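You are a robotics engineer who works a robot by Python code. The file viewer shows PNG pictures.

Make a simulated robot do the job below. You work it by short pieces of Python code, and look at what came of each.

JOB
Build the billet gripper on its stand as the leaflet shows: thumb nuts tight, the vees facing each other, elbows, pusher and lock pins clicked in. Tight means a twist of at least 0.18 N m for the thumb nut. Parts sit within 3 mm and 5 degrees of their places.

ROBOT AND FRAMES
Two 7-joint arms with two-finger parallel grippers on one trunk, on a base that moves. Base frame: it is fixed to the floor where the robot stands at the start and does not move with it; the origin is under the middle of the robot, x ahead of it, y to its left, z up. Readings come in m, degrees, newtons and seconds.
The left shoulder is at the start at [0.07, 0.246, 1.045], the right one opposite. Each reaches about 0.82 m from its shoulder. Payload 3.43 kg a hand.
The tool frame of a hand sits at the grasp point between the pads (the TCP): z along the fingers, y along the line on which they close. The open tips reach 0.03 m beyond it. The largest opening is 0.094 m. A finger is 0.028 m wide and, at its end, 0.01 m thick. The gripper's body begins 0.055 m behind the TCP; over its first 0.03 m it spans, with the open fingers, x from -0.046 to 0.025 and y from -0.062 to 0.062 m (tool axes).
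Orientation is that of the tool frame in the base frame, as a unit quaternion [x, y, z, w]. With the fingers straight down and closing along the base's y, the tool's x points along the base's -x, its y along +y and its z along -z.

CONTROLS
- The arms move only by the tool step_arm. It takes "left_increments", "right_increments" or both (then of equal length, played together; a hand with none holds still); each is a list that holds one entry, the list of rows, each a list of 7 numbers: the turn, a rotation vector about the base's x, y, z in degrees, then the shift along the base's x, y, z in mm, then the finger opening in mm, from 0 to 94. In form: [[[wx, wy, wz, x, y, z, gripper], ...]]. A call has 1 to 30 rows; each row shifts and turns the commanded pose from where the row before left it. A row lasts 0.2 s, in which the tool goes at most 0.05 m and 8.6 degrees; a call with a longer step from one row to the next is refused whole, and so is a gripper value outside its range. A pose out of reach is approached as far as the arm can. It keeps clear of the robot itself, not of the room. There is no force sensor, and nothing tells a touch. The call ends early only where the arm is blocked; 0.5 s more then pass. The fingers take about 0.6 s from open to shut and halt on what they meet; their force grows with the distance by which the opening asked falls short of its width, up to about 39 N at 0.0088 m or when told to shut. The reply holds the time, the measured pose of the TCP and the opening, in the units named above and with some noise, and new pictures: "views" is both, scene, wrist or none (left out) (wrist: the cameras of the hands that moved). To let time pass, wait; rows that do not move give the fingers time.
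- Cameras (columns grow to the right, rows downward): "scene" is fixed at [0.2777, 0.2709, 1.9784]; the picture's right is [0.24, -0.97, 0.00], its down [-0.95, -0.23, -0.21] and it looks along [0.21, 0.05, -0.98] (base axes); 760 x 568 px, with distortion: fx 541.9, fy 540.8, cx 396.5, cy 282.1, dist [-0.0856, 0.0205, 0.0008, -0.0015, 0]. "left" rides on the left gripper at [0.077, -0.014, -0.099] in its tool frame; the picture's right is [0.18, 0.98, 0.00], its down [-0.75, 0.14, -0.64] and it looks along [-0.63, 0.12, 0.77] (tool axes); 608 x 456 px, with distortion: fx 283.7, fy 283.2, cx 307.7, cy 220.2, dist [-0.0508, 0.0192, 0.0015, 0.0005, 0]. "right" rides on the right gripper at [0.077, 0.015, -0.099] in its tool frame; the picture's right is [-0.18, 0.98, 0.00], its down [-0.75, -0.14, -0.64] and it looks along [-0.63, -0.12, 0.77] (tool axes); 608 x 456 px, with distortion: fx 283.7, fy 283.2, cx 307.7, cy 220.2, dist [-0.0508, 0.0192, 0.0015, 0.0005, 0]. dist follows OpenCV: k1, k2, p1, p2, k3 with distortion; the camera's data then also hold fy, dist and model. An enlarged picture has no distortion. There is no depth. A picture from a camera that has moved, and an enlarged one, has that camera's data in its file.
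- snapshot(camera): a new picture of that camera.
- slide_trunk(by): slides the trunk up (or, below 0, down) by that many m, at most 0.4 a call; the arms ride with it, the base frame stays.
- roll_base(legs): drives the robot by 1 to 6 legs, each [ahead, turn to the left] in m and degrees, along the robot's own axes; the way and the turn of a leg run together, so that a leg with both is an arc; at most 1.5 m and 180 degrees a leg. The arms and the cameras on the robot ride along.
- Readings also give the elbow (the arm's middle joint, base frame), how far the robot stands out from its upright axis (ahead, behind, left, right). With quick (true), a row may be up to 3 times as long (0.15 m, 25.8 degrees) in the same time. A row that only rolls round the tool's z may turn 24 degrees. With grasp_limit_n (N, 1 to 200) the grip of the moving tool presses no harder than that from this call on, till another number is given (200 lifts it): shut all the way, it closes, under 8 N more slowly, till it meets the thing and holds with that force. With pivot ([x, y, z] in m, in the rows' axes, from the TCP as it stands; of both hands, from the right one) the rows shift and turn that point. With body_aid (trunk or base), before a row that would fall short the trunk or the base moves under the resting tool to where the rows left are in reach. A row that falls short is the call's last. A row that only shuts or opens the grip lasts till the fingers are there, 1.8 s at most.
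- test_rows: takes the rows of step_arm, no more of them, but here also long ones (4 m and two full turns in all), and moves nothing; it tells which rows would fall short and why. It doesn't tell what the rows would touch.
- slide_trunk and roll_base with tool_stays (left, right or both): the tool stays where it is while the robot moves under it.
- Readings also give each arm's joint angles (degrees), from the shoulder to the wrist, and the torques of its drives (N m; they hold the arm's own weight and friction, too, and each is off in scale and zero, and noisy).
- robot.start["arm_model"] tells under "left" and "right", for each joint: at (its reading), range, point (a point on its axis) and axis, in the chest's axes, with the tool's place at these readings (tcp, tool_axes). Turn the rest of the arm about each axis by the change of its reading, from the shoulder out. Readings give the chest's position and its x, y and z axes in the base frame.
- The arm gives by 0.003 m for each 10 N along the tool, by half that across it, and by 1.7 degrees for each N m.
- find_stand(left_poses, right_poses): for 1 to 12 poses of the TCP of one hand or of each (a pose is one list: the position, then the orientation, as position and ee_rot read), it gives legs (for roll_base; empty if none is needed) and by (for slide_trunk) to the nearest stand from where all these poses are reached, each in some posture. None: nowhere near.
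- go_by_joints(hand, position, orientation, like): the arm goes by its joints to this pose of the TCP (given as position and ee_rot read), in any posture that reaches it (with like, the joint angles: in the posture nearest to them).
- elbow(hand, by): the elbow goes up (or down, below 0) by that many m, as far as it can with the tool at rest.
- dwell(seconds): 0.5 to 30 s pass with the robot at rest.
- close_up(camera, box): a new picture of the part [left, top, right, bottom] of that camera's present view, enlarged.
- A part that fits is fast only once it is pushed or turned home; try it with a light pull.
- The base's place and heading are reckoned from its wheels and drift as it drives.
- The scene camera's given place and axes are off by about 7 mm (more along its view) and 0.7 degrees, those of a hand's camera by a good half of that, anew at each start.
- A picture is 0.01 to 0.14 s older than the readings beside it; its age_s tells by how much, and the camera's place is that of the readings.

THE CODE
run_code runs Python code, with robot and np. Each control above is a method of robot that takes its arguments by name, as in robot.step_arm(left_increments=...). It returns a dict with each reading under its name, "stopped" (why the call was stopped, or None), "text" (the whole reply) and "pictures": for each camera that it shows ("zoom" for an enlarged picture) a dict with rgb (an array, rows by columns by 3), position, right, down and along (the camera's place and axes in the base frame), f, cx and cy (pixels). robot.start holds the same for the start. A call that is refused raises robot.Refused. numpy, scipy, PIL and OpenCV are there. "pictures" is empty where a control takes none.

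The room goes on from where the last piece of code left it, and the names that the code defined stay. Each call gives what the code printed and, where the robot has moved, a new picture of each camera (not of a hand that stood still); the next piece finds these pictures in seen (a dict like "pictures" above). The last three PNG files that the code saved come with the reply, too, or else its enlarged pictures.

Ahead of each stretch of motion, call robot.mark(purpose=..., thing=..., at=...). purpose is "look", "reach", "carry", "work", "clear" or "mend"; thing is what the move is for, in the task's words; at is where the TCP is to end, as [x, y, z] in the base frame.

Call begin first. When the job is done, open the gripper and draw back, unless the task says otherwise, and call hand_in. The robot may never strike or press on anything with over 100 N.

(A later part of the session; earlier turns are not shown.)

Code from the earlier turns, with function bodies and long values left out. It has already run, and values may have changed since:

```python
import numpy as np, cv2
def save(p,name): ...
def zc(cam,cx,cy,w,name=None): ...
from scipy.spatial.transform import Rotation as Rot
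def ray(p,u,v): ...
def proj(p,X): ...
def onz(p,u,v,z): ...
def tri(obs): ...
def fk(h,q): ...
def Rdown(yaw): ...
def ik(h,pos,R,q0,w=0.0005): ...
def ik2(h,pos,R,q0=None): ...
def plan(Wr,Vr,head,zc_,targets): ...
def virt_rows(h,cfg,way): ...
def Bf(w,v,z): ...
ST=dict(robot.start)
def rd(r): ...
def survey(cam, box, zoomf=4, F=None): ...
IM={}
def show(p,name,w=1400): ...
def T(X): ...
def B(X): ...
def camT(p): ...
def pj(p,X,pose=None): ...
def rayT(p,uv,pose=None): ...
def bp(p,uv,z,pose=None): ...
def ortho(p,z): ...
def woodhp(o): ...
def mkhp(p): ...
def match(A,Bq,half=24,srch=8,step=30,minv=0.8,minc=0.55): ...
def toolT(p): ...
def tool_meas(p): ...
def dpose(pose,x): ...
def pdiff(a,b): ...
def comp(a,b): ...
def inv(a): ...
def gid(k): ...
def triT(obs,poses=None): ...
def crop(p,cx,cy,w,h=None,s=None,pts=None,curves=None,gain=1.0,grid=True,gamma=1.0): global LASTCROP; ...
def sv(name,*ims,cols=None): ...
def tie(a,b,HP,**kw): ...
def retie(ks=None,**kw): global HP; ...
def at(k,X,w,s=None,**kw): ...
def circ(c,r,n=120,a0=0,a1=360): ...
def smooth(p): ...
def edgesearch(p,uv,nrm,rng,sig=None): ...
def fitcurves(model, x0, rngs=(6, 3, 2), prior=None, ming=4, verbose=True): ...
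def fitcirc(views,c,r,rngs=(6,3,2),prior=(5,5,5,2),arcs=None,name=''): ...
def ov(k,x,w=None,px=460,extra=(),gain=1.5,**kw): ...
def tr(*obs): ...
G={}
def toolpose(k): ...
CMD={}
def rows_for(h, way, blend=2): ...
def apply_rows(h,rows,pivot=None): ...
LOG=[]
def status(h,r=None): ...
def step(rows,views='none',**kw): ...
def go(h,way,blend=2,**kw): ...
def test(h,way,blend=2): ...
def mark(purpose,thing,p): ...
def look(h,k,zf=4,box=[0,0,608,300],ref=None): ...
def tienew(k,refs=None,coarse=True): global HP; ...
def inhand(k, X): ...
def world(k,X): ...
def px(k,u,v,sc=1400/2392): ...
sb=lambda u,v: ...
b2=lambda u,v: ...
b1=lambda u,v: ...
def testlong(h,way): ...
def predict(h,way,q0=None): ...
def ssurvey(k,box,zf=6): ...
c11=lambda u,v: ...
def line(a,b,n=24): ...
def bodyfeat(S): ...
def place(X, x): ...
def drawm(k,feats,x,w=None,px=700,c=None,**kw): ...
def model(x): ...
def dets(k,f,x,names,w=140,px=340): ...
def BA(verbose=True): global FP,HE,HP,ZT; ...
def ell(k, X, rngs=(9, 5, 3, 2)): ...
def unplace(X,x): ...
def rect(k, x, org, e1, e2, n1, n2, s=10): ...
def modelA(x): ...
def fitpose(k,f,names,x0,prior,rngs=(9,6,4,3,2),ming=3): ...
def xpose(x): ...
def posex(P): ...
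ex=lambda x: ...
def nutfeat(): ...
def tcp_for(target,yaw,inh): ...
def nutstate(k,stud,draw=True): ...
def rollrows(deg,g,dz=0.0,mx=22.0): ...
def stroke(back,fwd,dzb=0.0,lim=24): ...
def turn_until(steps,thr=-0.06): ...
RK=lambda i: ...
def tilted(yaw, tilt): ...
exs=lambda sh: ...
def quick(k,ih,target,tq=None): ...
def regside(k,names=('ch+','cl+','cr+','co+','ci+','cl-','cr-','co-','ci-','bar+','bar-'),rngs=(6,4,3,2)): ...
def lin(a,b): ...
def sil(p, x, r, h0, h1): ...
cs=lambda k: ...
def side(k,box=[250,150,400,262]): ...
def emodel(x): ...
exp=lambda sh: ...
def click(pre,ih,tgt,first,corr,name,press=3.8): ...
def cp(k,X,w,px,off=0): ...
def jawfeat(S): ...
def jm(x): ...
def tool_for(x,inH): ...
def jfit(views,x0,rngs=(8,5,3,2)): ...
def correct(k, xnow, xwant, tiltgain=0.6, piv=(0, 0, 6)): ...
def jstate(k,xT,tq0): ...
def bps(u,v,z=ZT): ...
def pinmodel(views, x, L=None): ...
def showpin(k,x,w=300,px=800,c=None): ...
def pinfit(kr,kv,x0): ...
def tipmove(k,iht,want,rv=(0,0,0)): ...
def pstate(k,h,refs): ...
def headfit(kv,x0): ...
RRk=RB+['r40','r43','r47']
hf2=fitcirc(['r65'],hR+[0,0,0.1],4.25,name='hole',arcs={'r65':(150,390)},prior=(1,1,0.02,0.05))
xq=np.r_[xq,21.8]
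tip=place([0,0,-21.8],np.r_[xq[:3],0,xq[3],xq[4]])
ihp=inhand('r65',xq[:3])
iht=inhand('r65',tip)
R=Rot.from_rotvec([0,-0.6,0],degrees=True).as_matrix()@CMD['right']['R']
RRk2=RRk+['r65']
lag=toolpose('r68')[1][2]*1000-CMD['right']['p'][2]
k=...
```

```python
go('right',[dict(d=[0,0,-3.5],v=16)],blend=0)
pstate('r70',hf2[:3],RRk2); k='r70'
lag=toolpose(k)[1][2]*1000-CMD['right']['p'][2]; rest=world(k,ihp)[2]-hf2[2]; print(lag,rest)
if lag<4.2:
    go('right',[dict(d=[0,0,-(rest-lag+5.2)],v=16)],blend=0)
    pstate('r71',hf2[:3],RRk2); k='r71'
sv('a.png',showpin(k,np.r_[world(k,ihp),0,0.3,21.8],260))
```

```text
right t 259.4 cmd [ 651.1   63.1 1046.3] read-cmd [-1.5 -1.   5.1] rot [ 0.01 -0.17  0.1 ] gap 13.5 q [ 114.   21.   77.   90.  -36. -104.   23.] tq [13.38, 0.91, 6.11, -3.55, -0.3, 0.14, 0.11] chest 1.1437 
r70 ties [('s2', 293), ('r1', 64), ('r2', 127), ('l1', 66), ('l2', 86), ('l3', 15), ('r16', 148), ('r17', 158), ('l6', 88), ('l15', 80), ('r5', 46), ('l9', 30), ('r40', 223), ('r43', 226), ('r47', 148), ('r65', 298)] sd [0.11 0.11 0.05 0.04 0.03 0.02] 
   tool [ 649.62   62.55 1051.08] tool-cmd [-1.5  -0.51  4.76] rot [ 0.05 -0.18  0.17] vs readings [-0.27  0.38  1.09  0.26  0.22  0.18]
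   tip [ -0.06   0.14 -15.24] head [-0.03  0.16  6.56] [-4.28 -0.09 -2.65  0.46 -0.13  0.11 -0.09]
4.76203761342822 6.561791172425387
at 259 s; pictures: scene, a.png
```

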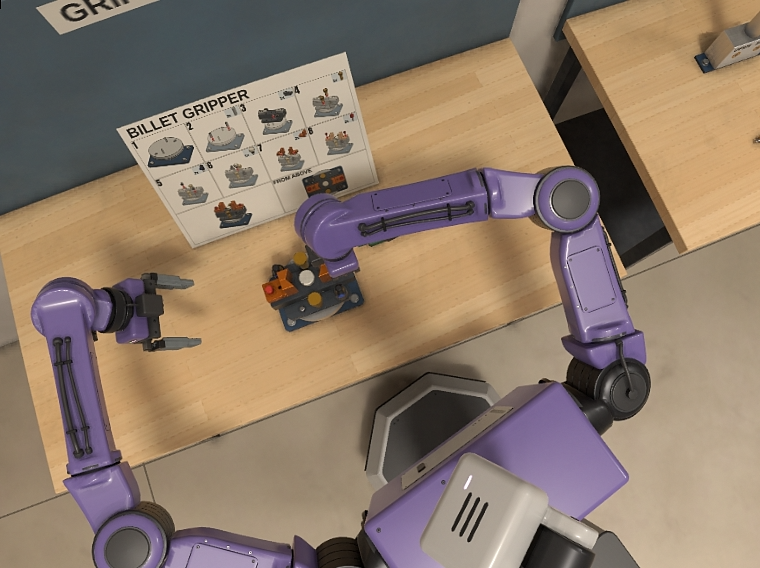

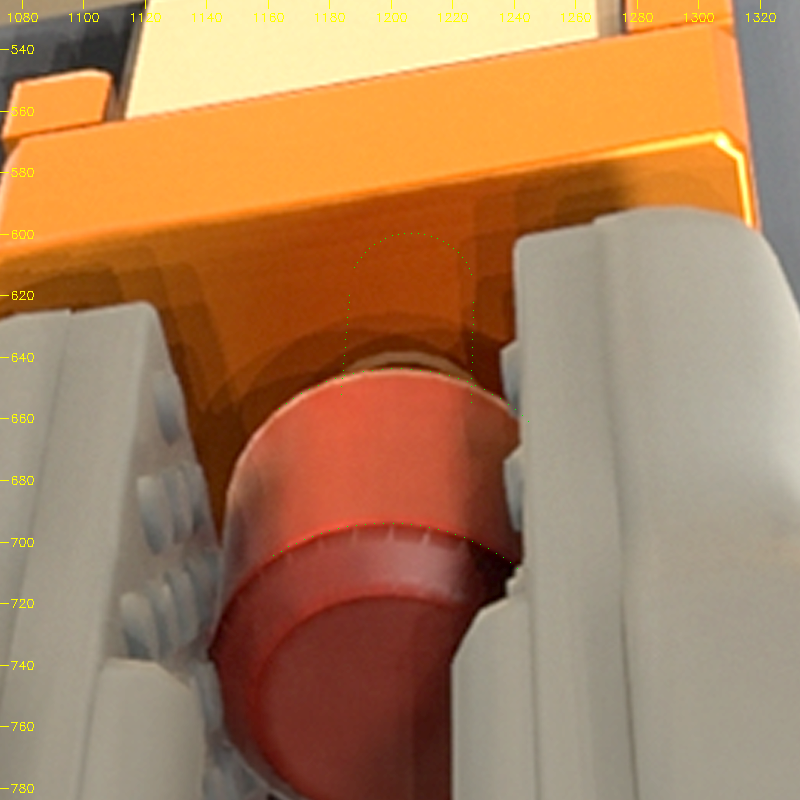

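```python
go('right',[dict(d=[-0.5,-0.15,-3.0],v=16)],blend=0)
pstate('r71',hf2[:3],RRk2); k='r71'
lag=toolpose(k)[1][2]*1000-CMD['right']['p'][2]; rest=world(k,ihp)[2]-hf2[2]; print(lag,rest)
if rest<4.6:
    go('right',[dict(d=[0,0,-(rest-lag+6.3)],v=16)],blend=0)
    pstate('r72',hf2[:3],RRk2); k='r72'
sv('a.png',showpin(k,np.r_[world(k,ihp),0,0.3,21.8],260))
```

```text
right t 260.0 cmd [ 650.6   62.9 1043.3] read-cmd [-0.3 -0.3  7.3] rot [ 0.07 -0.27  0.1 ] gap 13.5 q [ 114.   21.   77.   90.  -36. -104.   23.] tq [12.89, -0.2, 5.38, -2.49, -0.05, 0.28, 0.2] chest 1.1437 
r71 ties [('s2', 292), ('r1', 66), ('r2', 131), ('l1', 64), ('l2', 88), ('l3', 15), ('r16', 152), ('r17', 160), ('l6', 81), ('l15', 84), ('r5', 45), ('l9', 30), ('r40', 222), ('r43', 226), ('r47', 148), ('r65', 301)] sd [0.11 0.1  0.05 0.04 0.03 0.02] 
   tool [ 649.51   62.52 1050.07] tool-cmd [-1.11 -0.39  6.76] rot [ 0.08 -0.28  0.13] vs readings [ 0.71  0.34  0.01  0.01  0.22 -0.37]
   tip [ -0.08   0.14 -16.24] head [-0.08  0.15  5.56] [-4.77 -1.2  -3.38  1.52  0.12  0.25  0.  ]
6.7596854302184965 5.5599003291691815
at 260 s; pictures: scene, a.png
```

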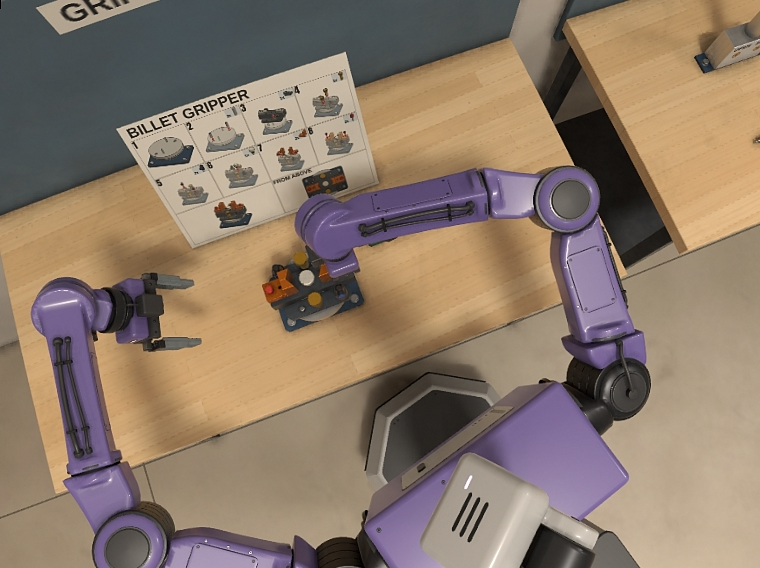

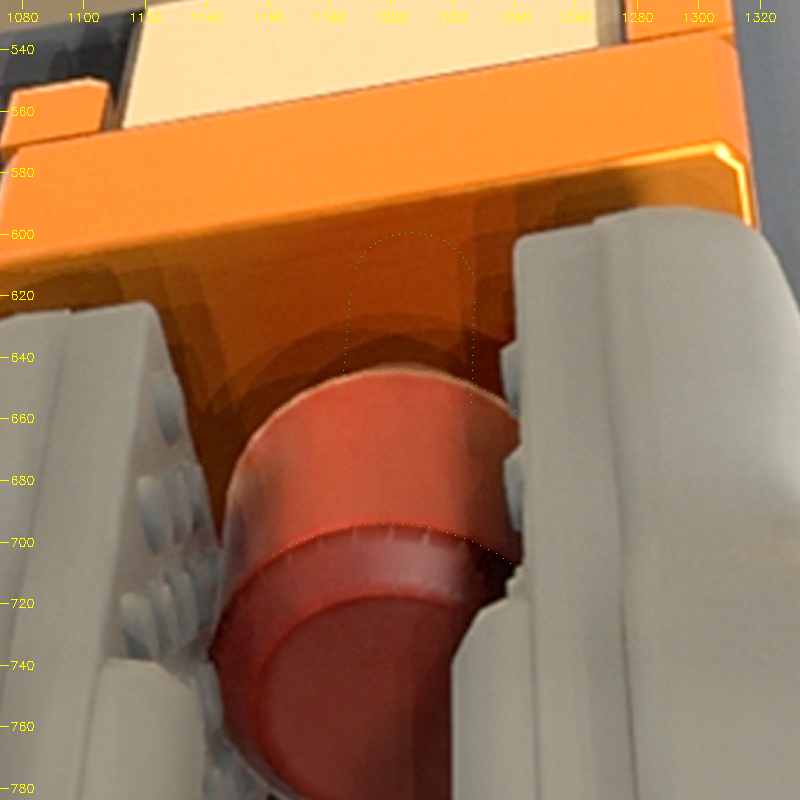

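```python
AM=robot.start['arm_model']['right']
def jac(q):
    R=np.eye(3); t=np.zeros(3); ax=[];pt=[]
    for i in range(7):
        a=R@np.array(AM['axis'][i]); p=R@np.array(AM['point'][i])+t; ax.append(a); pt.append(p)
        dR=Rot.from_rotvec(a/np.linalg.norm(a)*np.radians(q[i]-AM['at'][i])).as_matrix()
        R=dR@R; t=dR@(t-p)+p
    tcp=R@np.array(AM['tcp'])+t; return np.array(ax),np.array(pt),tcp
print([k for k in ST if 'chest' in k],[ST[k] for k in ST if 'chest' in k])
def wrench(q,dt,off=0.04):
    ax,pt,tcp=jac(q); c=tcp-[0,0,off]
    J=np.array([np.r_[np.cross(a,c-p),a] for a,p in zip(ax,pt)])
    sg=np.array([.6,.6,.5,.4,.12,.12,.05]); pr=np.array([5,5,50,.4,.4,.2])
    A=np.vstack([J/sg[:,None],np.diag(1/pr)]); w=np.linalg.lstsq(A,np.r_[dt/sg,np.zeros(6)],rcond=None)[0]
    return T(w[:3]).round(1),T(w[3:]).round(2)
tqs=[]
for i in range(8):
    r=robot.snapshot(camera='right'); 
    if 'right_joint torques' in r: tqs.append(r['right_joint torques'])
print(len(tqs), np.mean(tqs,0).round(2) if tqs else list(r.keys()))
L=LOG[-24:]
for s,c in L: print(c['right']['p'].round(1),np.round(s['right_joint torques'],2))
free=np.array([17.1,0.9,8.85,-4.27,-0.14,0.02,0.15])
for s,c in LOG[-7:]: print(c['right']['p'].round(1),*wrench(s['right_joint angles'] if 'right_joint angles' in s else s['right_joints'],np.array(s['right_joint torques'])-free))
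```

```text
['chest position', 'chest axes'] [[0.1506, 0.0682, 1.1437], [[0.6682, 0.744, 0.001], [-0.744, 0.6682, 0.0001], [-0.0006, -0.0008, 1.0]]]
0 ['stopped', 'text', 'taken', 'pictures']
[ 650.9  168.3 1053.5] [17.76  2.14  7.99 -4.44 -0.06 -0.08  0.11]
[718.1 -78.4 940.5] [16.66 -0.99  9.52 -2.43 -0.19  0.06  0.13]
[718.1 -77.2 939.5] [16.82 -0.91  9.67 -2.21 -0.11  0.    0.14]
[718.1 -77.2 939.5] [16.7  -0.89  9.51 -2.42 -0.1  -0.05  0.15]
[ 651.3  202.9 1071.6] [17.77  3.8   6.5  -4.21 -0.15  0.06  0.17]
[ 650.4  203.  1066.5] [17.78  3.75  6.6  -4.2  -0.13  0.06  0.12]
[ 651.2  203.4 1063.1] [17.94  2.61  6.3  -4.42  0.04  0.02  0.21]
[ 651.2  202.7 1059.4] [17.5   3.74  6.12 -4.28 -0.29  0.03  0.11]
[ 651.1  202.6 1050.5] [16.23  2.13  5.71 -4.27 -0.15  0.21  0.1 ]
[ 651.   202.5 1047.5] [14.56  2.24  4.73 -2.67  0.11 -0.15  0.18]
[ 651.   202.5 1044.5] [13.74  2.16  4.45 -2.95  0.03 -0.29  0.14]
[ 651.   202.5 1038.7] [12.03  1.37  3.22 -2.64  0.03 -0.33  0.11]
[ 651.   202.5 1047.1] [22.4   4.63  8.65 -5.36 -0.18 -0.11  0.21]
[ 651.   202.5 1047.1] [17.97  2.66  6.79 -4.76 -0.06 -0.07  0.16]
[ 715.8 -277.5  939.8] [12.14 -2.33  9.48 -2.06 -0.19  0.05  0.11]
[ 716.3 -277.5  939. ] [12.42 -2.66  9.63 -1.7  -0.16  0.    0.13]
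[ 716.3 -277.5  939. ] [12.47 -3.28  9.51 -1.91 -0.1  -0.02  0.16]
[ 649.8   62.5 1070. ] [16.75  0.78  8.77 -4.52 -0.19  0.06  0.12]
[ 650.3   62.1 1067.7] [17.66  1.    8.76 -4.01 -0.17  0.03  0.2 ]
[ 650.5   62.4 1061.7] [14.57  1.17  7.12 -3.19  0.   -0.04  0.11]
[ 651.1   62.9 1062. ] [16.77  0.91  9.1  -4.26 -0.07 -0.03  0.14]
[ 651.1   63.1 1049.8] [14.91  1.07  7.65 -3.33 -0.13  0.17  0.14]
[ 651.1   63.1 1046.3] [13.38  0.91  6.11 -3.55 -0.3   0.14  0.11]
[ 650.6   62.9 1043.3] [12.89 -0.2   5.38 -2.49 -0.05  0.28  0.2 ]
[ 649.8   62.5 1070. ] [ 0.9 -0.2 -0.5] [0.06 0.07 0.03]
[ 650.3   62.1 1067.7] [-0.7  0.2  0.3] [-0.09 -0.13 -0.05]
[ 650.5   62.4 1061.7] [-1.6 -0.5 -5.4] [ 0.15 -0.14  0.04]
[ 651.1   62.9 1062. ] [-0.3  0.   0.2] [0.02 0.05 0.01]
[ 651.1   63.1 1049.8] [-0.5  0.1 -4.9] [ 0.09 -0.24  0.01]
[ 651.1   63.1 1046.3] [ 0.9 -0.9 -8.7] [ 0.21 -0.11  0.04]
[ 650.6   62.9 1043.3] [ -0.1   1.  -10.8] [-0.05 -0.18 -0.05]
at 260 s; pictures: none, as the robot has not moved
```

```python
def W_(): return wrench(ST['right_joint angles'],np.array(ST['right_joint torques'])-free)
go('right',[dict(d=[0,0,-4.0],v=20)],blend=0)
pstate('r72',hf2[:3],RRk2); k='r72'; print(W_())
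lag=toolpose(k)[1][2]*1000-CMD['right']['p'][2]; rest=world(k,ihp)[2]-hf2[2]; print(lag,rest)
sv('a.png',showpin(k,np.r_[world(k,ihp),0,0.3,21.8],260))
```

```text
right t 260.6 cmd [ 650.6   62.9 1039.3] read-cmd [-0.5 -0.7  5.1] rot [ 0.06 -0.01  0.1 ] gap 13.5 q [ 113.   20.   77.   90.  -37. -104.   23.] tq [13.19, -0.13, 6.0, -3.51, -0.45, 0.34, 0.1] chest 1.1437 
r72 ties [('s2', 285), ('r1', 66), ('r2', 131), ('l1', 63), ('l2', 86), ('l3', 10), ('r16', 151), ('r17', 158), ('l6', 86), ('l15', 84), ('r5', 48), ('l9', 26), ('r40', 216), ('r43', 219), ('r47', 142), ('r65', 292)] sd [0.11 0.1  0.05 0.04 0.03 0.02] 
   tool [ 649.77   62.62 1044.45] tool-cmd [-0.84 -0.29  5.13] rot [-0.02 -0.04  0.13] vs readings [-0.81  0.22 -0.55  0.19 -0.04  0.21]
   tip [ -0.04   0.14 -21.87] head [ 0.05  0.18 -0.07] [-4.47 -1.13 -2.76  0.5  -0.28  0.31 -0.1 ]
(array([  2.7,   0.3, -10. ]), array([ 0.  , -0.09,  0.05]))
5.132204587552451 -0.06835797218377593
at 261 s; pictures: scene, right, a.png
```

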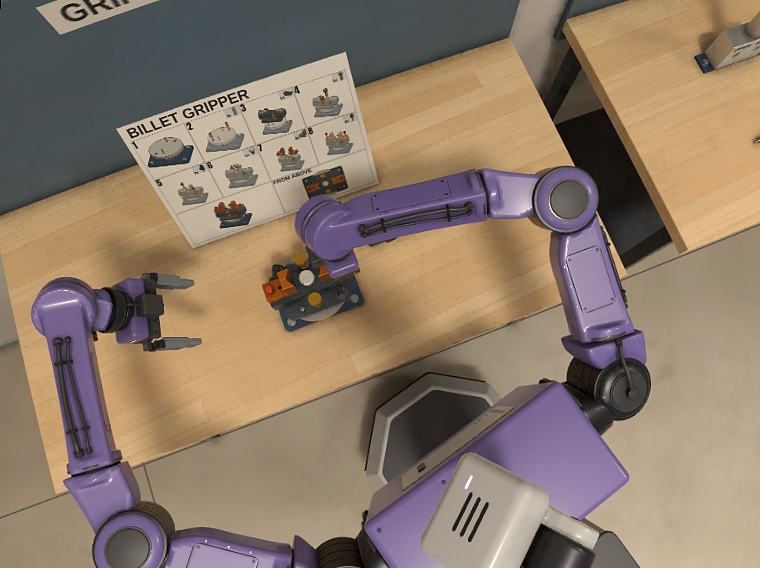

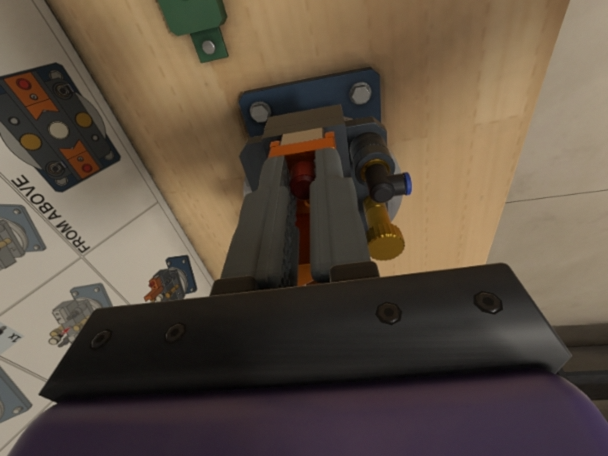

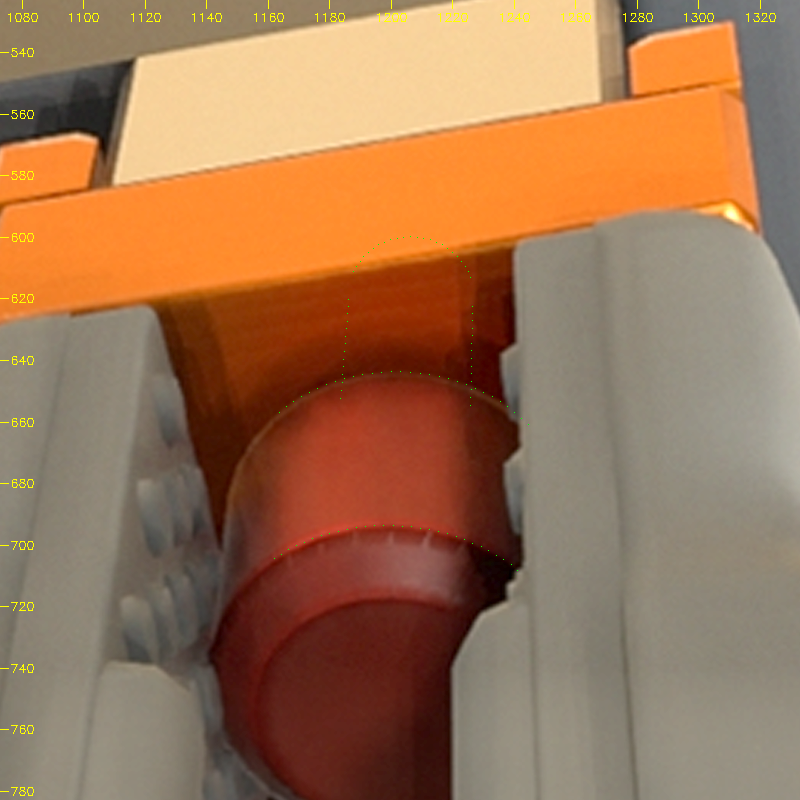

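```python
go('right',[dict(d=[0,0,-2.5],t=0.2),dict(t=0.2),dict(d=[0,0,7.6+5.2],v=30)],blend=0)
pstate('r73',hf2[:3],RRk2); k='r73'; print(W_())
sv('a.png',showpin(k,np.r_[world(k,ihp),0,0.3,21.8],260))
```

```text
right t 262.1 cmd [ 650.6   62.9 1049.6] read-cmd [-0.4  0.9 -4. ] rot [-0.15  0.39  0.15] gap 13.5 q [ 112.   21.   78.   90.  -37. -104.   23.] tq [21.99, 2.59, 11.76, -5.53, -0.79, -0.46, 0.19] chest 1.1464 
r73 ties [('s2', 287), ('r1', 68), ('r2', 134), ('l1', 62), ('l2', 83), ('l3', 12), ('r16', 149), ('r17', 163), ('l6', 87), ('l15', 85), ('r5', 49), ('l9', 26), ('r40', 214), ('r43', 216), ('r47', 145), ('r65', 294)] sd [0.11 0.1  0.05 0.04 0.03 0.02] 
   tool [ 650.06   62.6  1045.8 ] tool-cmd [-0.56 -0.3  -3.81] rot [-0.05  0.41  0.18] vs readings [ 1.01  0.58 -0.6   0.45 -1.23  0.21]
   tip [ -0.19   0.1  -20.51] head [0.08 0.16 1.29] [ 4.33  1.59  3.   -1.52 -0.62 -0.49 -0.01]
(array([-0.7, -1.7, 10.1]), array([-0.28, -0.22, -0.04]))
at 262 s; pictures: scene, a.png
```

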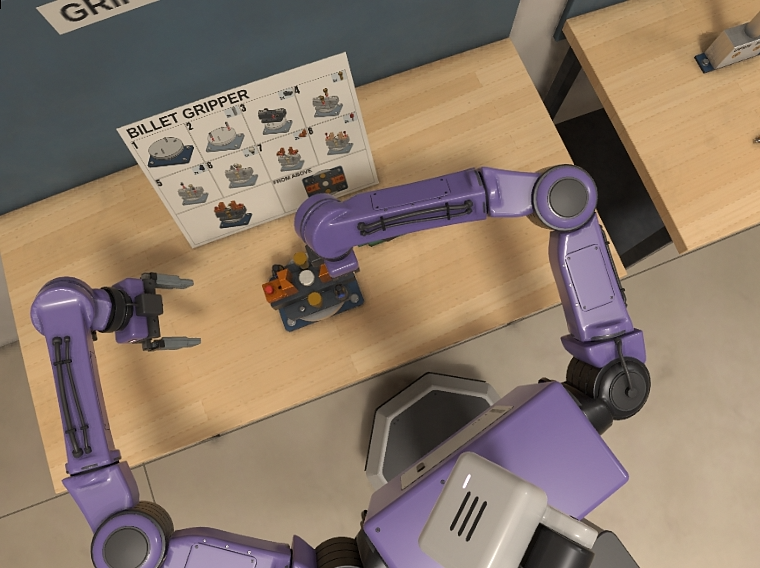

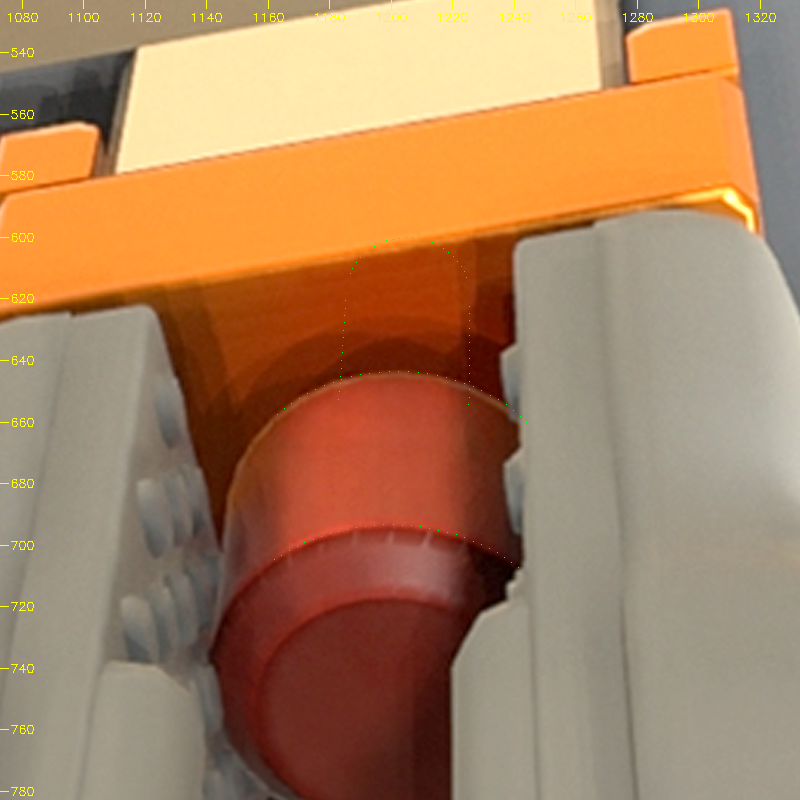

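```python
def wr(i,j):
    s=LOG[i][0]; return wrench(s['right_joint angles'],np.array(s['right_joint torques'])-np.array(LOG[j][0]['right_joint torques']))[0]
keys={k:IM[k]['cmd']['p'] for k in IM if k[0]=='r' and 'cmd' in IM[k]}
ref=0
for i,(s,c) in enumerate(LOG):
    p=c['right']['p']
    if i>0 and np.linalg.norm(p[:2]-LOG[i-1][1]['right']['p'][:2])>8: ref=i
    if 590<p[0]<700 and 50<p[1]<210 and c['right']['g']<1:
        ks=[k for k in keys if np.linalg.norm(keys[k]-p)<0.01]
        tz=[round(toolpose(k)[1][2]*1000,2) for k in ks]
        print(i,p.round(1),ks,tz,'F',wr(i,ref))
```

```text
3 [690.8  99.7 996. ] ['r5'] [np.float64(996.58)] F [0. 0. 0.]
4 [691.1  99.5 977. ] ['r6'] [np.float64(977.85)] F [-1.7 -1.3 -0.7]
8 [609.6 164.6 993. ] ['r9'] [np.float64(993.51)] F [0. 0. 0.]
9 [610.4 164.9 977.2] ['r10'] [np.float64(978.39)] F [ 2.6  1.3 -0.8]
15 [ 650.4  132.1 1019. ] ['r16'] [np.float64(1018.14)] F [0. 0. 0.]
16 [ 649.8  132.  1008.5] ['r17'] [np.float64(1008.43)] F [ 0.9  0.6 -1.6]
17 [650.2 132.6 990.9] ['r18'] [np.float64(992.28)] F [ 0.7  1.  -1.5]
77 [ 690.5  179.8 1041. ] ['r22'] [np.float64(1041.25)] F [0. 0. 0.]
78 [ 690.8  179.5 1021.8] ['r23'] [np.float64(1022.62)] F [-1.  -1.  -1.9]
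79 [ 690.8  179.5 1018.3] ['r24'] [np.float64(1022.63)] F [-0.3 -1.6 -8.4]
80 [ 690.8  179.5 1024.8] ['r25'] [np.float64(1022.76)] F [ 0.5 -1.1  4.4]
84 [ 611.3   84.5 1040.2] ['r28'] [np.float64(1042.07)] F [0. 0. 0.]
85 [ 612.5   85.7 1027.2] ['r29'] [np.float64(1031.49)] F [ 0.9 -0.3 -6.6]
86 [ 612.    84.6 1027.7] ['r30'] [np.float64(1028.55)] F [ 1.2 -0.9  0.3]
87 [ 612.    84.5 1017.5] ['r31'] [np.float64(1022.3)] F [  0.1   0.3 -11.9]
88 [ 612.    84.5 1024.3] ['r32'] [np.float64(1022.31)] F [0.6 0.7 2. ]
93 [ 650.1  132.3 1048.2] ['r36'] [np.float64(1048.72)] F [0. 0. 0.]
94 [ 650.1  132.4 1038.7] ['r37a'] [np.float64(1039.08)] F [ 0.4 -0.5 -0.8]
95 [ 650.   132.5 1027.9] ['r37b'] [np.float64(1032.4)] F [  0.4   0.1 -11.8]
96 [ 650.   132.5 1034.6] ['r37c'] [np.float64(1032.43)] F [-1.3 -0.6  2.5]
100 [ 650.4   96.4 1066.3] ['r40'] [np.float64(1066.44)] F [0. 0. 0.]
101 [ 650.3   97.  1063.3] ['r41'] [np.float64(1063.23)] F [-0.4  0.1  0.7]
102 [ 649.9   97.4 1058.3] ['r42'] [np.float64(1059.1)] F [-0.7 -0.1  0.2]
103 [ 649.9   97.4 1051.9] ['r43'] [np.float64(1054.77)] F [-0.2  1.5 -5.1]
108 [ 650.9  167.3 1066.3] ['r47'] [np.float64(1066.19)] F [0. 0. 0.]
109 [ 650.   167.6 1063.7] ['r48'] [np.float64(1063.02)] F [-0.   0.1  0.3]
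110 [ 650.2  167.8 1058.7] ['r49'] [np.float64(1060.81)] F [-1.7  1.  -2.7]
111 [ 650.9  168.2 1058.7] ['r50'] [np.float64(1058.78)] F [0.  0.7 0.8]
112 [ 650.9  168.3 1053.5] ['r51'] [np.float64(1054.9)] F [ 1.7  1.1 -0.4]
117 [ 651.3  202.9 1071.6] ['r54'] [np.float64(1071.82)] F [0. 0. 0.]
118 [ 650.4  203.  1066.5] ['r55'] [np.float64(1066.1)] F [0.1 0.1 0.1]
119 [ 651.2  203.4 1063.1] ['r56'] [np.float64(1064.16)] F [-0.   0.9  0.4]
120 [ 651.2  202.7 1059.4] ['r57'] [np.float64(1059.56)] F [ 0.7 -0.3 -0.9]
121 [ 651.1  202.6 1050.5] ['r58'] [np.float64(1051.84)] F [ 2.1  1.  -3.4]
122 [ 651.   202.5 1047.5] ['r59'] [np.float64(1050.27)] F [-2.   0.8 -6.7]
123 [ 651.   202.5 1044.5] ['r60'] [np.float64(1047.16)] F [-1.5  0.2 -7.8]
124 [ 651.   202.5 1038.7] ['r61'] [np.float64(1043.83)] F [ -1.1   0.2 -11.6]
125 [ 651.   202.5 1047.1] ['r62'] [np.float64(1043.83)] F [-0.9  0.2  9.7]
130 [ 649.8   62.5 1070. ] ['r65'] [np.float64(1069.85)] F [0. 0. 0.]
131 [ 650.3   62.1 1067.7] ['r66'] [np.float64(1068.43)] F [-1.6  0.4  0.9]
132 [ 650.5   62.4 1061.7] ['r67'] [np.float64(1064.57)] F [-2.5 -0.3 -4.8]
133 [ 651.1   62.9 1062. ] ['r68'] [np.float64(1061.92)] F [-1.2  0.2  0.7]
134 [ 651.1   63.1 1049.8] ['r69'] [np.float64(1052.39)] F [-1.4  0.2 -4.3]
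135 [ 651.1   63.1 1046.3] ['r70'] [np.float64(1051.08)] F [-0.  -0.8 -8.2]
136 [ 650.6   62.9 1043.3] ['r71'] [np.float64(1050.07)] F [ -1.    1.2 -10.2]
137 [ 650.6   62.9 1039.3] ['r72'] [np.float64(1044.45)] F [ 1.8  0.5 -9.5]
138 [ 650.6   62.9 1049.6] ['r73'] [np.float64(1045.8)] F [-1.6 -1.6 10.7]
at 262 s; pictures: none, as the robot has not moved
```

```python
print([k for k in LOG[80][0] if k.startswith('right')])
def fkz(s):
    ax,pt,tcp=jac(s['right_joint angles']); return (tcp[2]+s['chest position'][2])*1000
for a in [78,79,80,81,87,88,89,95,96,97,124,125,126,137,138]:
    s,c=LOG[a]; print(a,c['right']['p'].round(1),c['right']['g'],'read z',round(s['right_position'][2]*1000,1) if 'right_position' in s else None,'chest',s['chest position'][2],np.round(s['right_joint torques'],2), 'dF vs next',wr(a,min(a+1,len(LOG)-1)))
```

```text
['right_position', 'right_ee_rot', 'right_finger_gap', 'right_joint angles', 'right_joint torques', 'right_elbow', "right joints allow a turn about the tool's z of"]
78 [ 690.8  179.5 1021.8] 0.0 read z 1023.0 chest 1.1468 [18.22  4.06  4.67 -5.46 -0.41 -0.19  0.1 ] dF vs next [-0.7  0.6  6.4]
79 [ 690.8  179.5 1018.3] 0.0 read z 1023.0 chest 1.1479 [14.65  2.95  2.95 -4.86 -0.38 -0.3   0.13] dF vs next [ -0.8  -0.5 -12.7]
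80 [ 690.8  179.5 1024.8] 0.0 read z 1023.1 chest 1.1458 [21.21  4.15  5.56 -7.59 -0.42 -0.16  0.13] dF vs next [ 1.2 -2.2  3.6]
81 [ 690.8  179.5 1024.8] 24 read z 1024.5 chest 1.1461 [19.47  2.95  5.65 -5.78 -0.09  0.02  0.2 ] dF vs next [ -3.5 -11.5  11.7]
87 [ 612.    84.5 1017.5] 0.0 read z 1022.2 chest 1.144 [10.64  1.23  4.35 -3.21 -0.22  0.    0.14] dF vs next [ -0.5  -0.4 -13.9]
88 [ 612.    84.5 1024.3] 0.0 read z 1022.2 chest 1.1445 [16.76  2.75  8.15 -5.92 -0.32  0.07  0.11] dF vs next [ 0.2 -0.2  0.7]
89 [ 612.    84.5 1024.3] 24 read z 1023.6 chest 1.1447 [16.17  2.12  7.7  -5.85 -0.07 -0.03  0.16] dF vs next [ 0.1 -7.4  5.4]
95 [ 650.   132.5 1027.9] 0.0 read z 1032.6 chest 1.1458 [12.12  1.42  4.01 -3.76  0.07 -0.16  0.11] dF vs next [  1.8   0.8 -14.2]
96 [ 650.   132.5 1034.6] 0.0 read z 1032.6 chest 1.1444 [19.16  4.52  7.25 -6.09 -0.03 -0.17  0.13] dF vs next [-2.2 -0.8  3. ]
97 [ 650.   132.5 1034.6] 38 read z 1034.0 chest 1.1459 [17.19  3.26  7.12 -6.21 -0.03 -0.05  0.16] dF vs next [-0.1 -7.9  7.1]
124 [ 651.   202.5 1038.7] 0.0 read z 1044.5 chest 1.144 [12.03  1.37  3.22 -2.64  0.03 -0.33  0.11] dF vs next [ -0.2   0.1 -21.3]
125 [ 651.   202.5 1047.1] 0.0 read z 1044.5 chest 1.1462 [22.4   4.63  8.65 -5.36 -0.18 -0.11  0.21] dF vs next [-1.4 -0.5  8.5]
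126 [ 651.   202.5 1047.1] 28 read z 1047.6 chest 1.1463 [17.97  2.66  6.79 -4.76 -0.06 -0.07  0.16] dF vs next [-0.9 -6.4  7.7]
137 [ 650.6   62.9 1039.3] 0.0 read z 1044.4 chest 1.1437 [13.19 -0.13  6.   -3.51 -0.45  0.34  0.1 ] dF vs next [  3.5   1.9 -20.2]
138 [ 650.6   62.9 1049.6] 0.0 read z 1045.6 chest 1.1464 [21.99  2.59 11.76 -5.53 -0.79 -0.46  0.19] dF vs next [0. 0. 0.]
at 262 s; pictures: none, as the robot has not moved
```

```python
mark('mend','second lock pin',[CMD['right']['p'][0],CMD['right']['p'][1],1044.4])
go('right',[dict(d=[-0.3,-0.1,-(1049.6-1033.5)],v=30)],blend=0)
pstate('r74',hf2[:3],RRk2); k='r74'; print(W_(), ST['right_position'][2])
xq2=fitcurves(lambda x:[m for i,m in enumerate(pinmodel([k],np.r_[world(k,ihp)[:2],x[0],0,0],21.8)) if i>=3],[world(k,ihp)[2]],rngs=(5,3,2),prior=[2],ming=1); print('head z',xq2-hf2[2])
sv('a.png',showpin(k,np.r_[world(k,ihp),0,0.3,21.8],260))
```

```text
right t 263.0 cmd [ 650.3   62.8 1033.5] read-cmd [-0.6 -0.8  9.5] rot [ 0.38 -0.37  0.1 ] gap 13.5 q [ 112.   21.   78.   90.  -38. -103.   23.] tq [7.92, -0.96, 0.87, -1.49, -0.02, -0.25, 0.13] chest 1.1474 
r74 ties [('s2', 283), ('r1', 66), ('r2', 133), ('l1', 61), ('l2', 84), ('l3', 11), ('r16', 151), ('r17', 158), ('l6', 84), ('l15', 79), ('r5', 47), ('l9', 26), ('r40', 223), ('r43', 226), ('r47', 143), ('r65', 295)] sd [0.11 0.1  0.05 0.04 0.03 0.02] 
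   tool [ 649.52   62.23 1044.4 ] tool-cmd [-0.8  -0.58 10.88] rot [ 0.35 -0.31  0.1 ] vs readings [-0.21  0.08 -0.02  1.05 -0.01  0.09]
   tip [ -0.03   0.11 -21.92] head [-0.04  0.02 -0.12] [-9.74 -1.96 -7.89  2.52  0.15 -0.28 -0.07]
(array([ -1.1,  -0.4, -21.8]), array([-0.07,  0.09,  0.02])) 1.043
   fit [1011.24] n 60 med 0.12 inl 0.92
head z [-0.182]
at 263 s; pictures: scene, a.png
```

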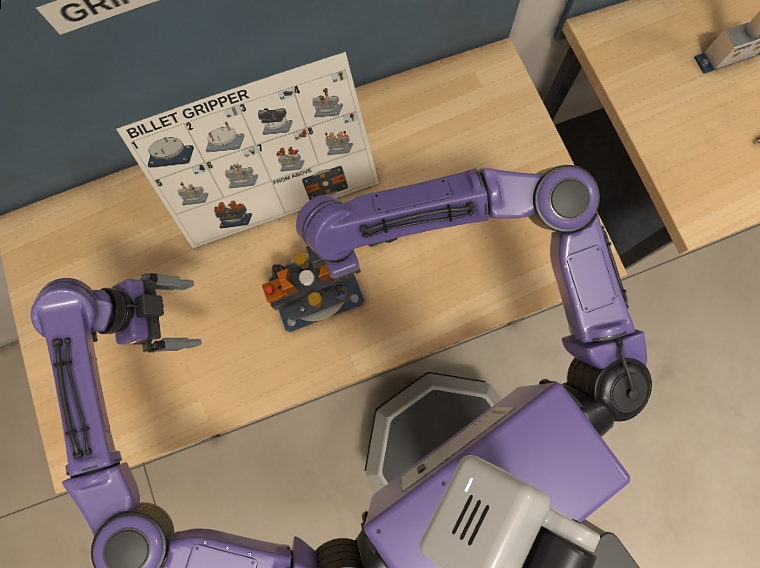

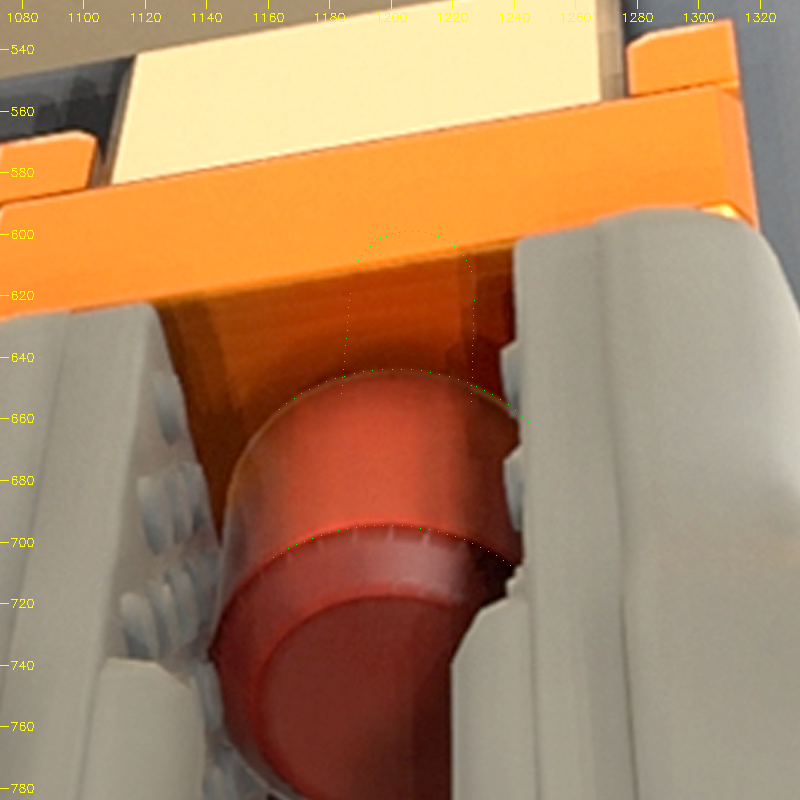

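```python
go('right',[dict(d=[0,0,1049.4-CMD['right']['p'][2]],v=30)],blend=1)
pstate('r75',hf2[:3],RRk2); k='r75'; print(W_(), ST['right_position'][2])
sv('a.png',showpin(k,np.r_[world(k,ihp),0,0.3,21.8],260))
```

```text
right t 264.4 cmd [ 650.3   62.8 1049.4] read-cmd [-0.1 -1.2 -3.3] rot [0.11 0.14 0.1 ] gap 13.5 q [ 113.   21.   77.   90.  -37. -104.   23.] tq [21.49, 2.53, 11.56, -5.31, -0.33, -0.46, 0.17] chest 1.146 
r75 ties [('s2', 284), ('r1', 64), ('r2', 135), ('l1', 62), ('l2', 83), ('l3', 11), ('r16', 148), ('r17', 160), ('l6', 86), ('l15', 86), ('r5', 46), ('l9', 28), ('r40', 218), ('r43', 218), ('r47', 141), ('r65', 297)] sd [0.11 0.1  0.05 0.04 0.03 0.02] 
   tool [ 649.72   62.52 1046.5 ] tool-cmd [-0.6  -0.29 -2.9 ] rot [0.07 0.06 0.1 ] vs readings [-0.42 -0.12 -0.38  0.02  0.55  0.97]
   tip [ -0.19   0.13 -19.81] head [-0.06  0.14  1.99] [ 3.83  1.53  2.8  -1.3  -0.16 -0.49 -0.03]
(array([-2. , -1.5, 10. ]), array([-0.09, -0.07, -0.02])) 1.0461
at 264 s; pictures: scene, a.png
```

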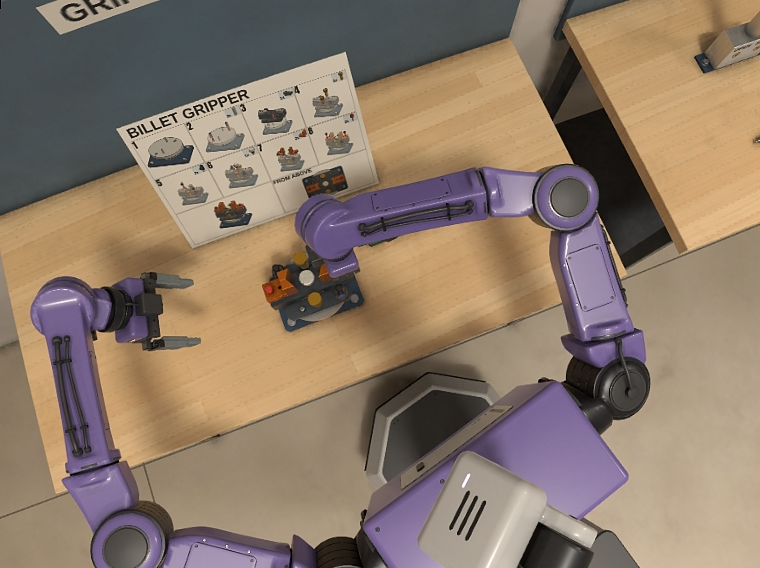

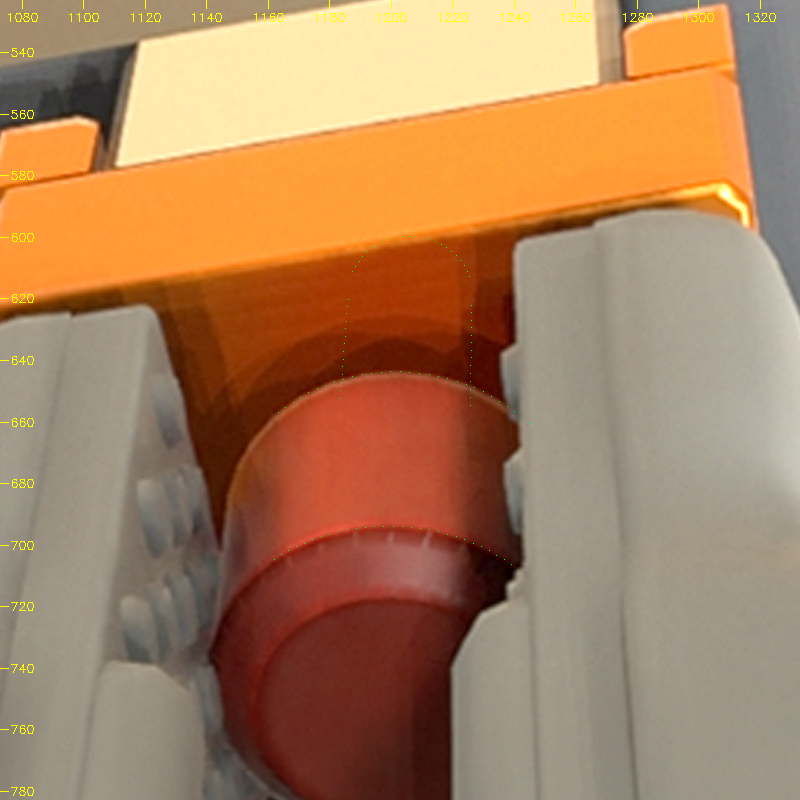

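```python
go('right',[dict(d=[0,0,-3.4],v=17)],blend=0)
pstate('r76',hf2[:3],RRk2); k='r76'; print(W_(), ST['right_position'][2])
sv('a.png',showpin(k,np.r_[world(k,ihp),0,0.3,21.8],260))
```

```text
right t 265.3 cmd [ 650.3   62.8 1046. ] read-cmd [-0.2 -1.1  0.2] rot [ 0.01 -0.17 -0.01] gap 13.5 q [ 113.   21.   77.   90.  -37. -103.   23.] tq [16.87, 0.64, 8.25, -4.2, -0.16, -0.13, 0.14] chest 1.1459 
r76 ties [('s2', 279), ('r1', 65), ('r2', 132), ('l1', 61), ('l2', 79), ('l3', 11), ('r16', 149), ('r17', 157), ('l6', 82), ('l15', 86), ('r5', 47), ('l9', 26), ('r40', 217), ('r43', 215), ('r47', 139), ('r65', 294)] sd [0.11 0.1  0.05 0.04 0.03 0.02] 
   tool [ 649.61   62.53 1046.77] tool-cmd [-0.71 -0.27  0.77] rot [ 0.04 -0.07  0.08] vs readings [-0.3   1.19  0.61  0.45  0.65 -0.14]
   tip [ -0.18   0.11 -19.55] head [-0.1   0.14  2.25] [-0.79 -0.36 -0.51 -0.19  0.01 -0.16 -0.06]
(array([-0.2, -0.2, -0.8]), array([-0.07,  0.08,  0.01])) 1.0462
at 265 s; pictures: scene, a.png
```

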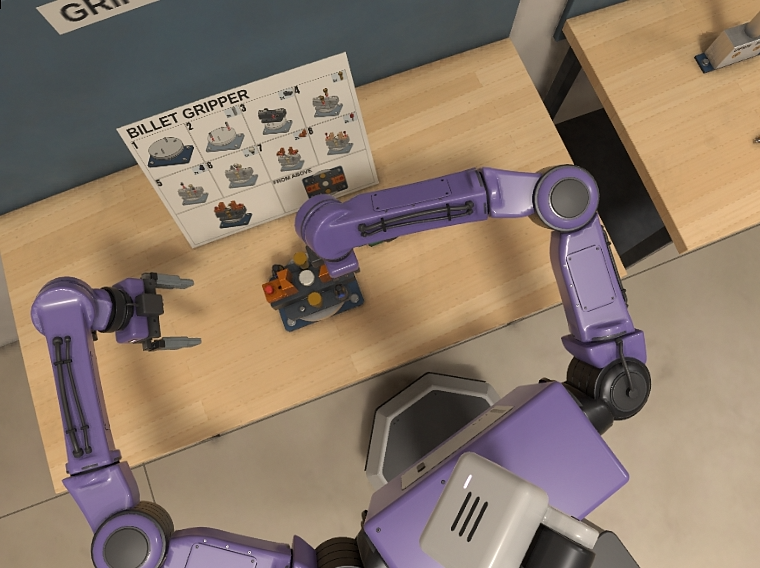

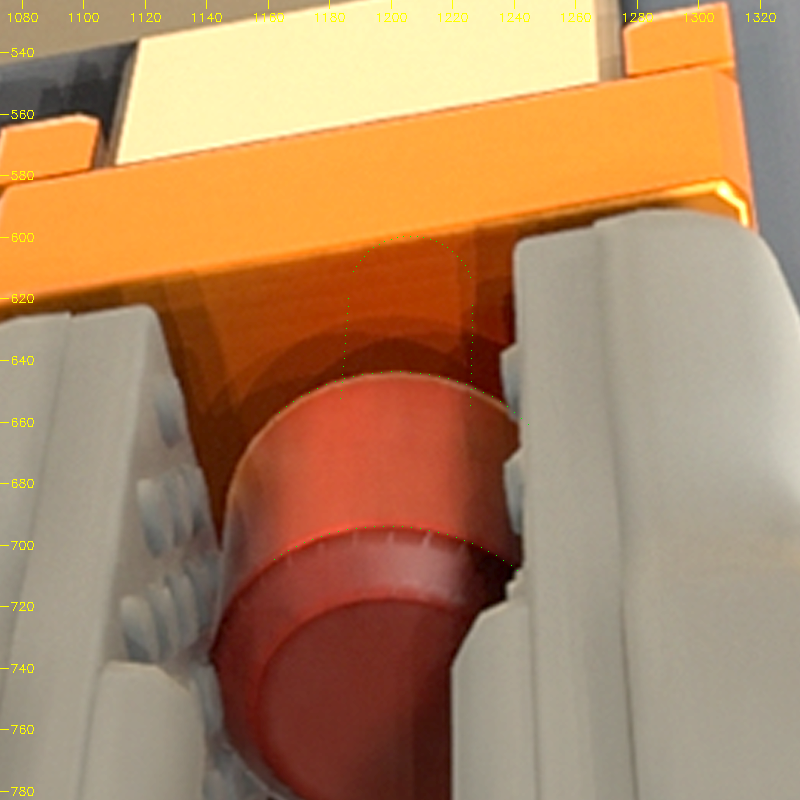

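```python
print([k for k in G]); print({k:np.round(G[k],1).tolist() for k in G})
a=robot.close_up(camera='left',box=[318,150,398,210])['pictures']['zoom']['rgb']
b=robot.close_up(camera='right',box=[335,120,435,195])['pictures']['zoom']['rgb']
def br(i,g=1.8,ga=0.75): return (np.clip((i/255.*g),0,1)**ga*255).astype(np.uint8)
sv('a.png',br(a),br(b))
sv('b.png',at('r19',np.array([718,-128,905])*1e-3,420,s=2,gain=1.8),at('r33',np.array([717,-178,905])*1e-3,420,s=2,gain=1.8))
```

```text
['d1', 'rh1', 'hN', 'hF', 'plate', 'hNo', 'hFo', 'd2', 'rh5', 'rh1b', 'nA', 'nB', 'nAb', 'e1', 'e1c', 'pu', 'p1', 'p2', 'pF', 'pN', 'pNi', 'e2', 'ctr']
{'d1': [718.1, -28.5, 914.5, 5.0], 'rh1': [718.5, -28.4, 896.6, 6.4], 'hN': [610.1, 164.3, 939.6, 5.1], 'hF': [689.3, 100.0, 940.0, 5.2], 'plate': [650.6, 132.4, 939.3, 68.0], 'hNo': [610.8, 164.7, 939.5, 6.1], 'hFo': [690.1, 99.7, 939.5, 6.1], 'd2': [715.8, -228.4, 914.5, 5.0], 'rh5': [716.4, -228.4, 896.5, 6.5], 'rh1b': [717.7, -28.4, 897.9, 6.4], 'nA': [668.9, 403.3, 931.0, 12.6], 'nB': [532.7, 346.0, 931.4, 12.6], 'nAb': [668.8, 403.2, 8.4], 'e1': [717.6, -128.5, 920.2, 5.2], 'e1c': [717.5, -128.3, 918.2, 7.0], 'pu': [716.9, -178.4, 922.7, 14.1], 'p1': [718.1, -78.4, 919.6, 7.5], 'p2': [715.8, -278.5, 919.4, 7.5], 'pF': [690.0, 179.8, 985.4, 5.1], 'pN': [611.2, 84.5, 985.5, 5.1], 'pNi': [611.2, 84.5, 984.4, 4.1], 'e2': [715.3, -328.4, 920.1, 5.2], 'ctr': [650.6, 132.2, 985.4, 5.1]}
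Traceback (most recent call last):
  File "code141", line 6, in <module>
    sv('b.png',at('r19',np.array([718,-128,905])*1e-3,420,s=2,gain=1.8),at('r33',np.array([717,-178,905])*1e-3,420,s=2,gain=1.8))
               ~~^^^^^^^^^^^^^^^^^^^^^^^^^^^^^^^^^^^^^^^^^^^^^^^^^^^^^^
  File "code20", line 66, in at
    c=pj(IM[k],X); return crop(IM[k],c[0],c[1],w,s=s,**kw)
                          ~~~~^^^^^^^^^^^^^^^^^^^^^^^^^^^^
  File "code18", line 6, in crop
    im=cv2.warpAffine(p['rgb'],M,(int(w*s),int(h*s)),flags=cv2.INTER_CUBIC)
cv2.error: OpenCV(4.12.0) /io/opencv/modules/imgproc/src/imgwarp.cpp:2729: error: (-215:Assertion failed) (M0.type() == CV_32F || M0.type() == CV_64F) && M0.rows == 2 && M0.cols == 3 in function 'warpAffine'
at 265 s; pictures: a.png
```

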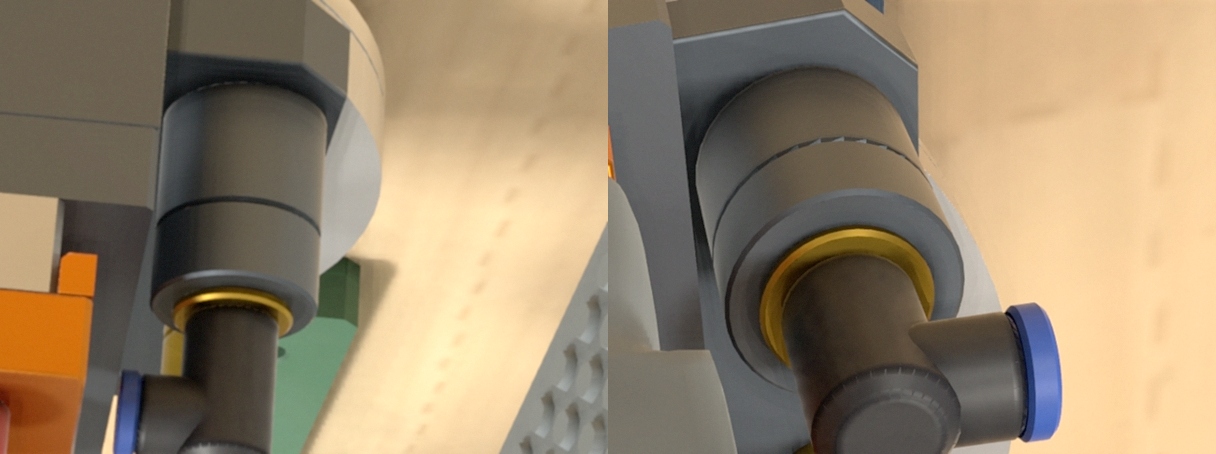

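```python
side('v19',box=[300,150,420,240])
def gapfit(k,port):
    p=IM[k]; cam=p['pose'][1]*1000; az=np.degrees(np.arctan2(cam[1]-port[1],cam[0]-port[0]))
    ex=[[port[0],port[1],985.4,7.0],[port[0],port[1],1009.2,5.2],[port[0],port[1],1007.2,7.0]]
    return ov(k,[port[0],port[1],985.4,9.0],w=330 if k[0]=='v' else 260,px=850,extra=ex,gain=2.0,gamma=0.75)
sv('a.png',gapfit('v19',G['pF']),gapfit('r76',G['pN']))
ims=[]
for k,g in [('r19','e1'),('r33','pu'),('r26','e2'),('r22',None),('r36',None)]:
    c=pj(IM[k],(np.array([[*G[g][:2],905.]]) if g else world(k,[[0,0,40]]))*1e-3)[0]; ims.append(crop(IM[k],c[0],c[1],380,s=1.5,gain=1.8,gamma=0.8))
sv('b.png',*ims,cols=3)
```

```text
lx ties [('s2', 348), ('r1', 70), ('r2', 175), ('l1', 140), ('l2', 152), ('r9', 145), ('l9', 103), ('l6', 165), ('l12', 128), ('r16', 130), ('l20', 372)] sd [0.08 0.08 0.06 0.03 0.02 0.03] 
   tool [ 654.92  352.2  1080.05] tool-cmd [-0.08  2.2   0.05] rot [-0.05  0.01 -0.1 ] vs readings [ 0.36 -0.    0.42  0.41  0.62 -0.88]
   left cam moved [-0.12 -0.48 -0.38  0.17 -0.38  0.59]
at 265 s; pictures: a.png, b.png
```

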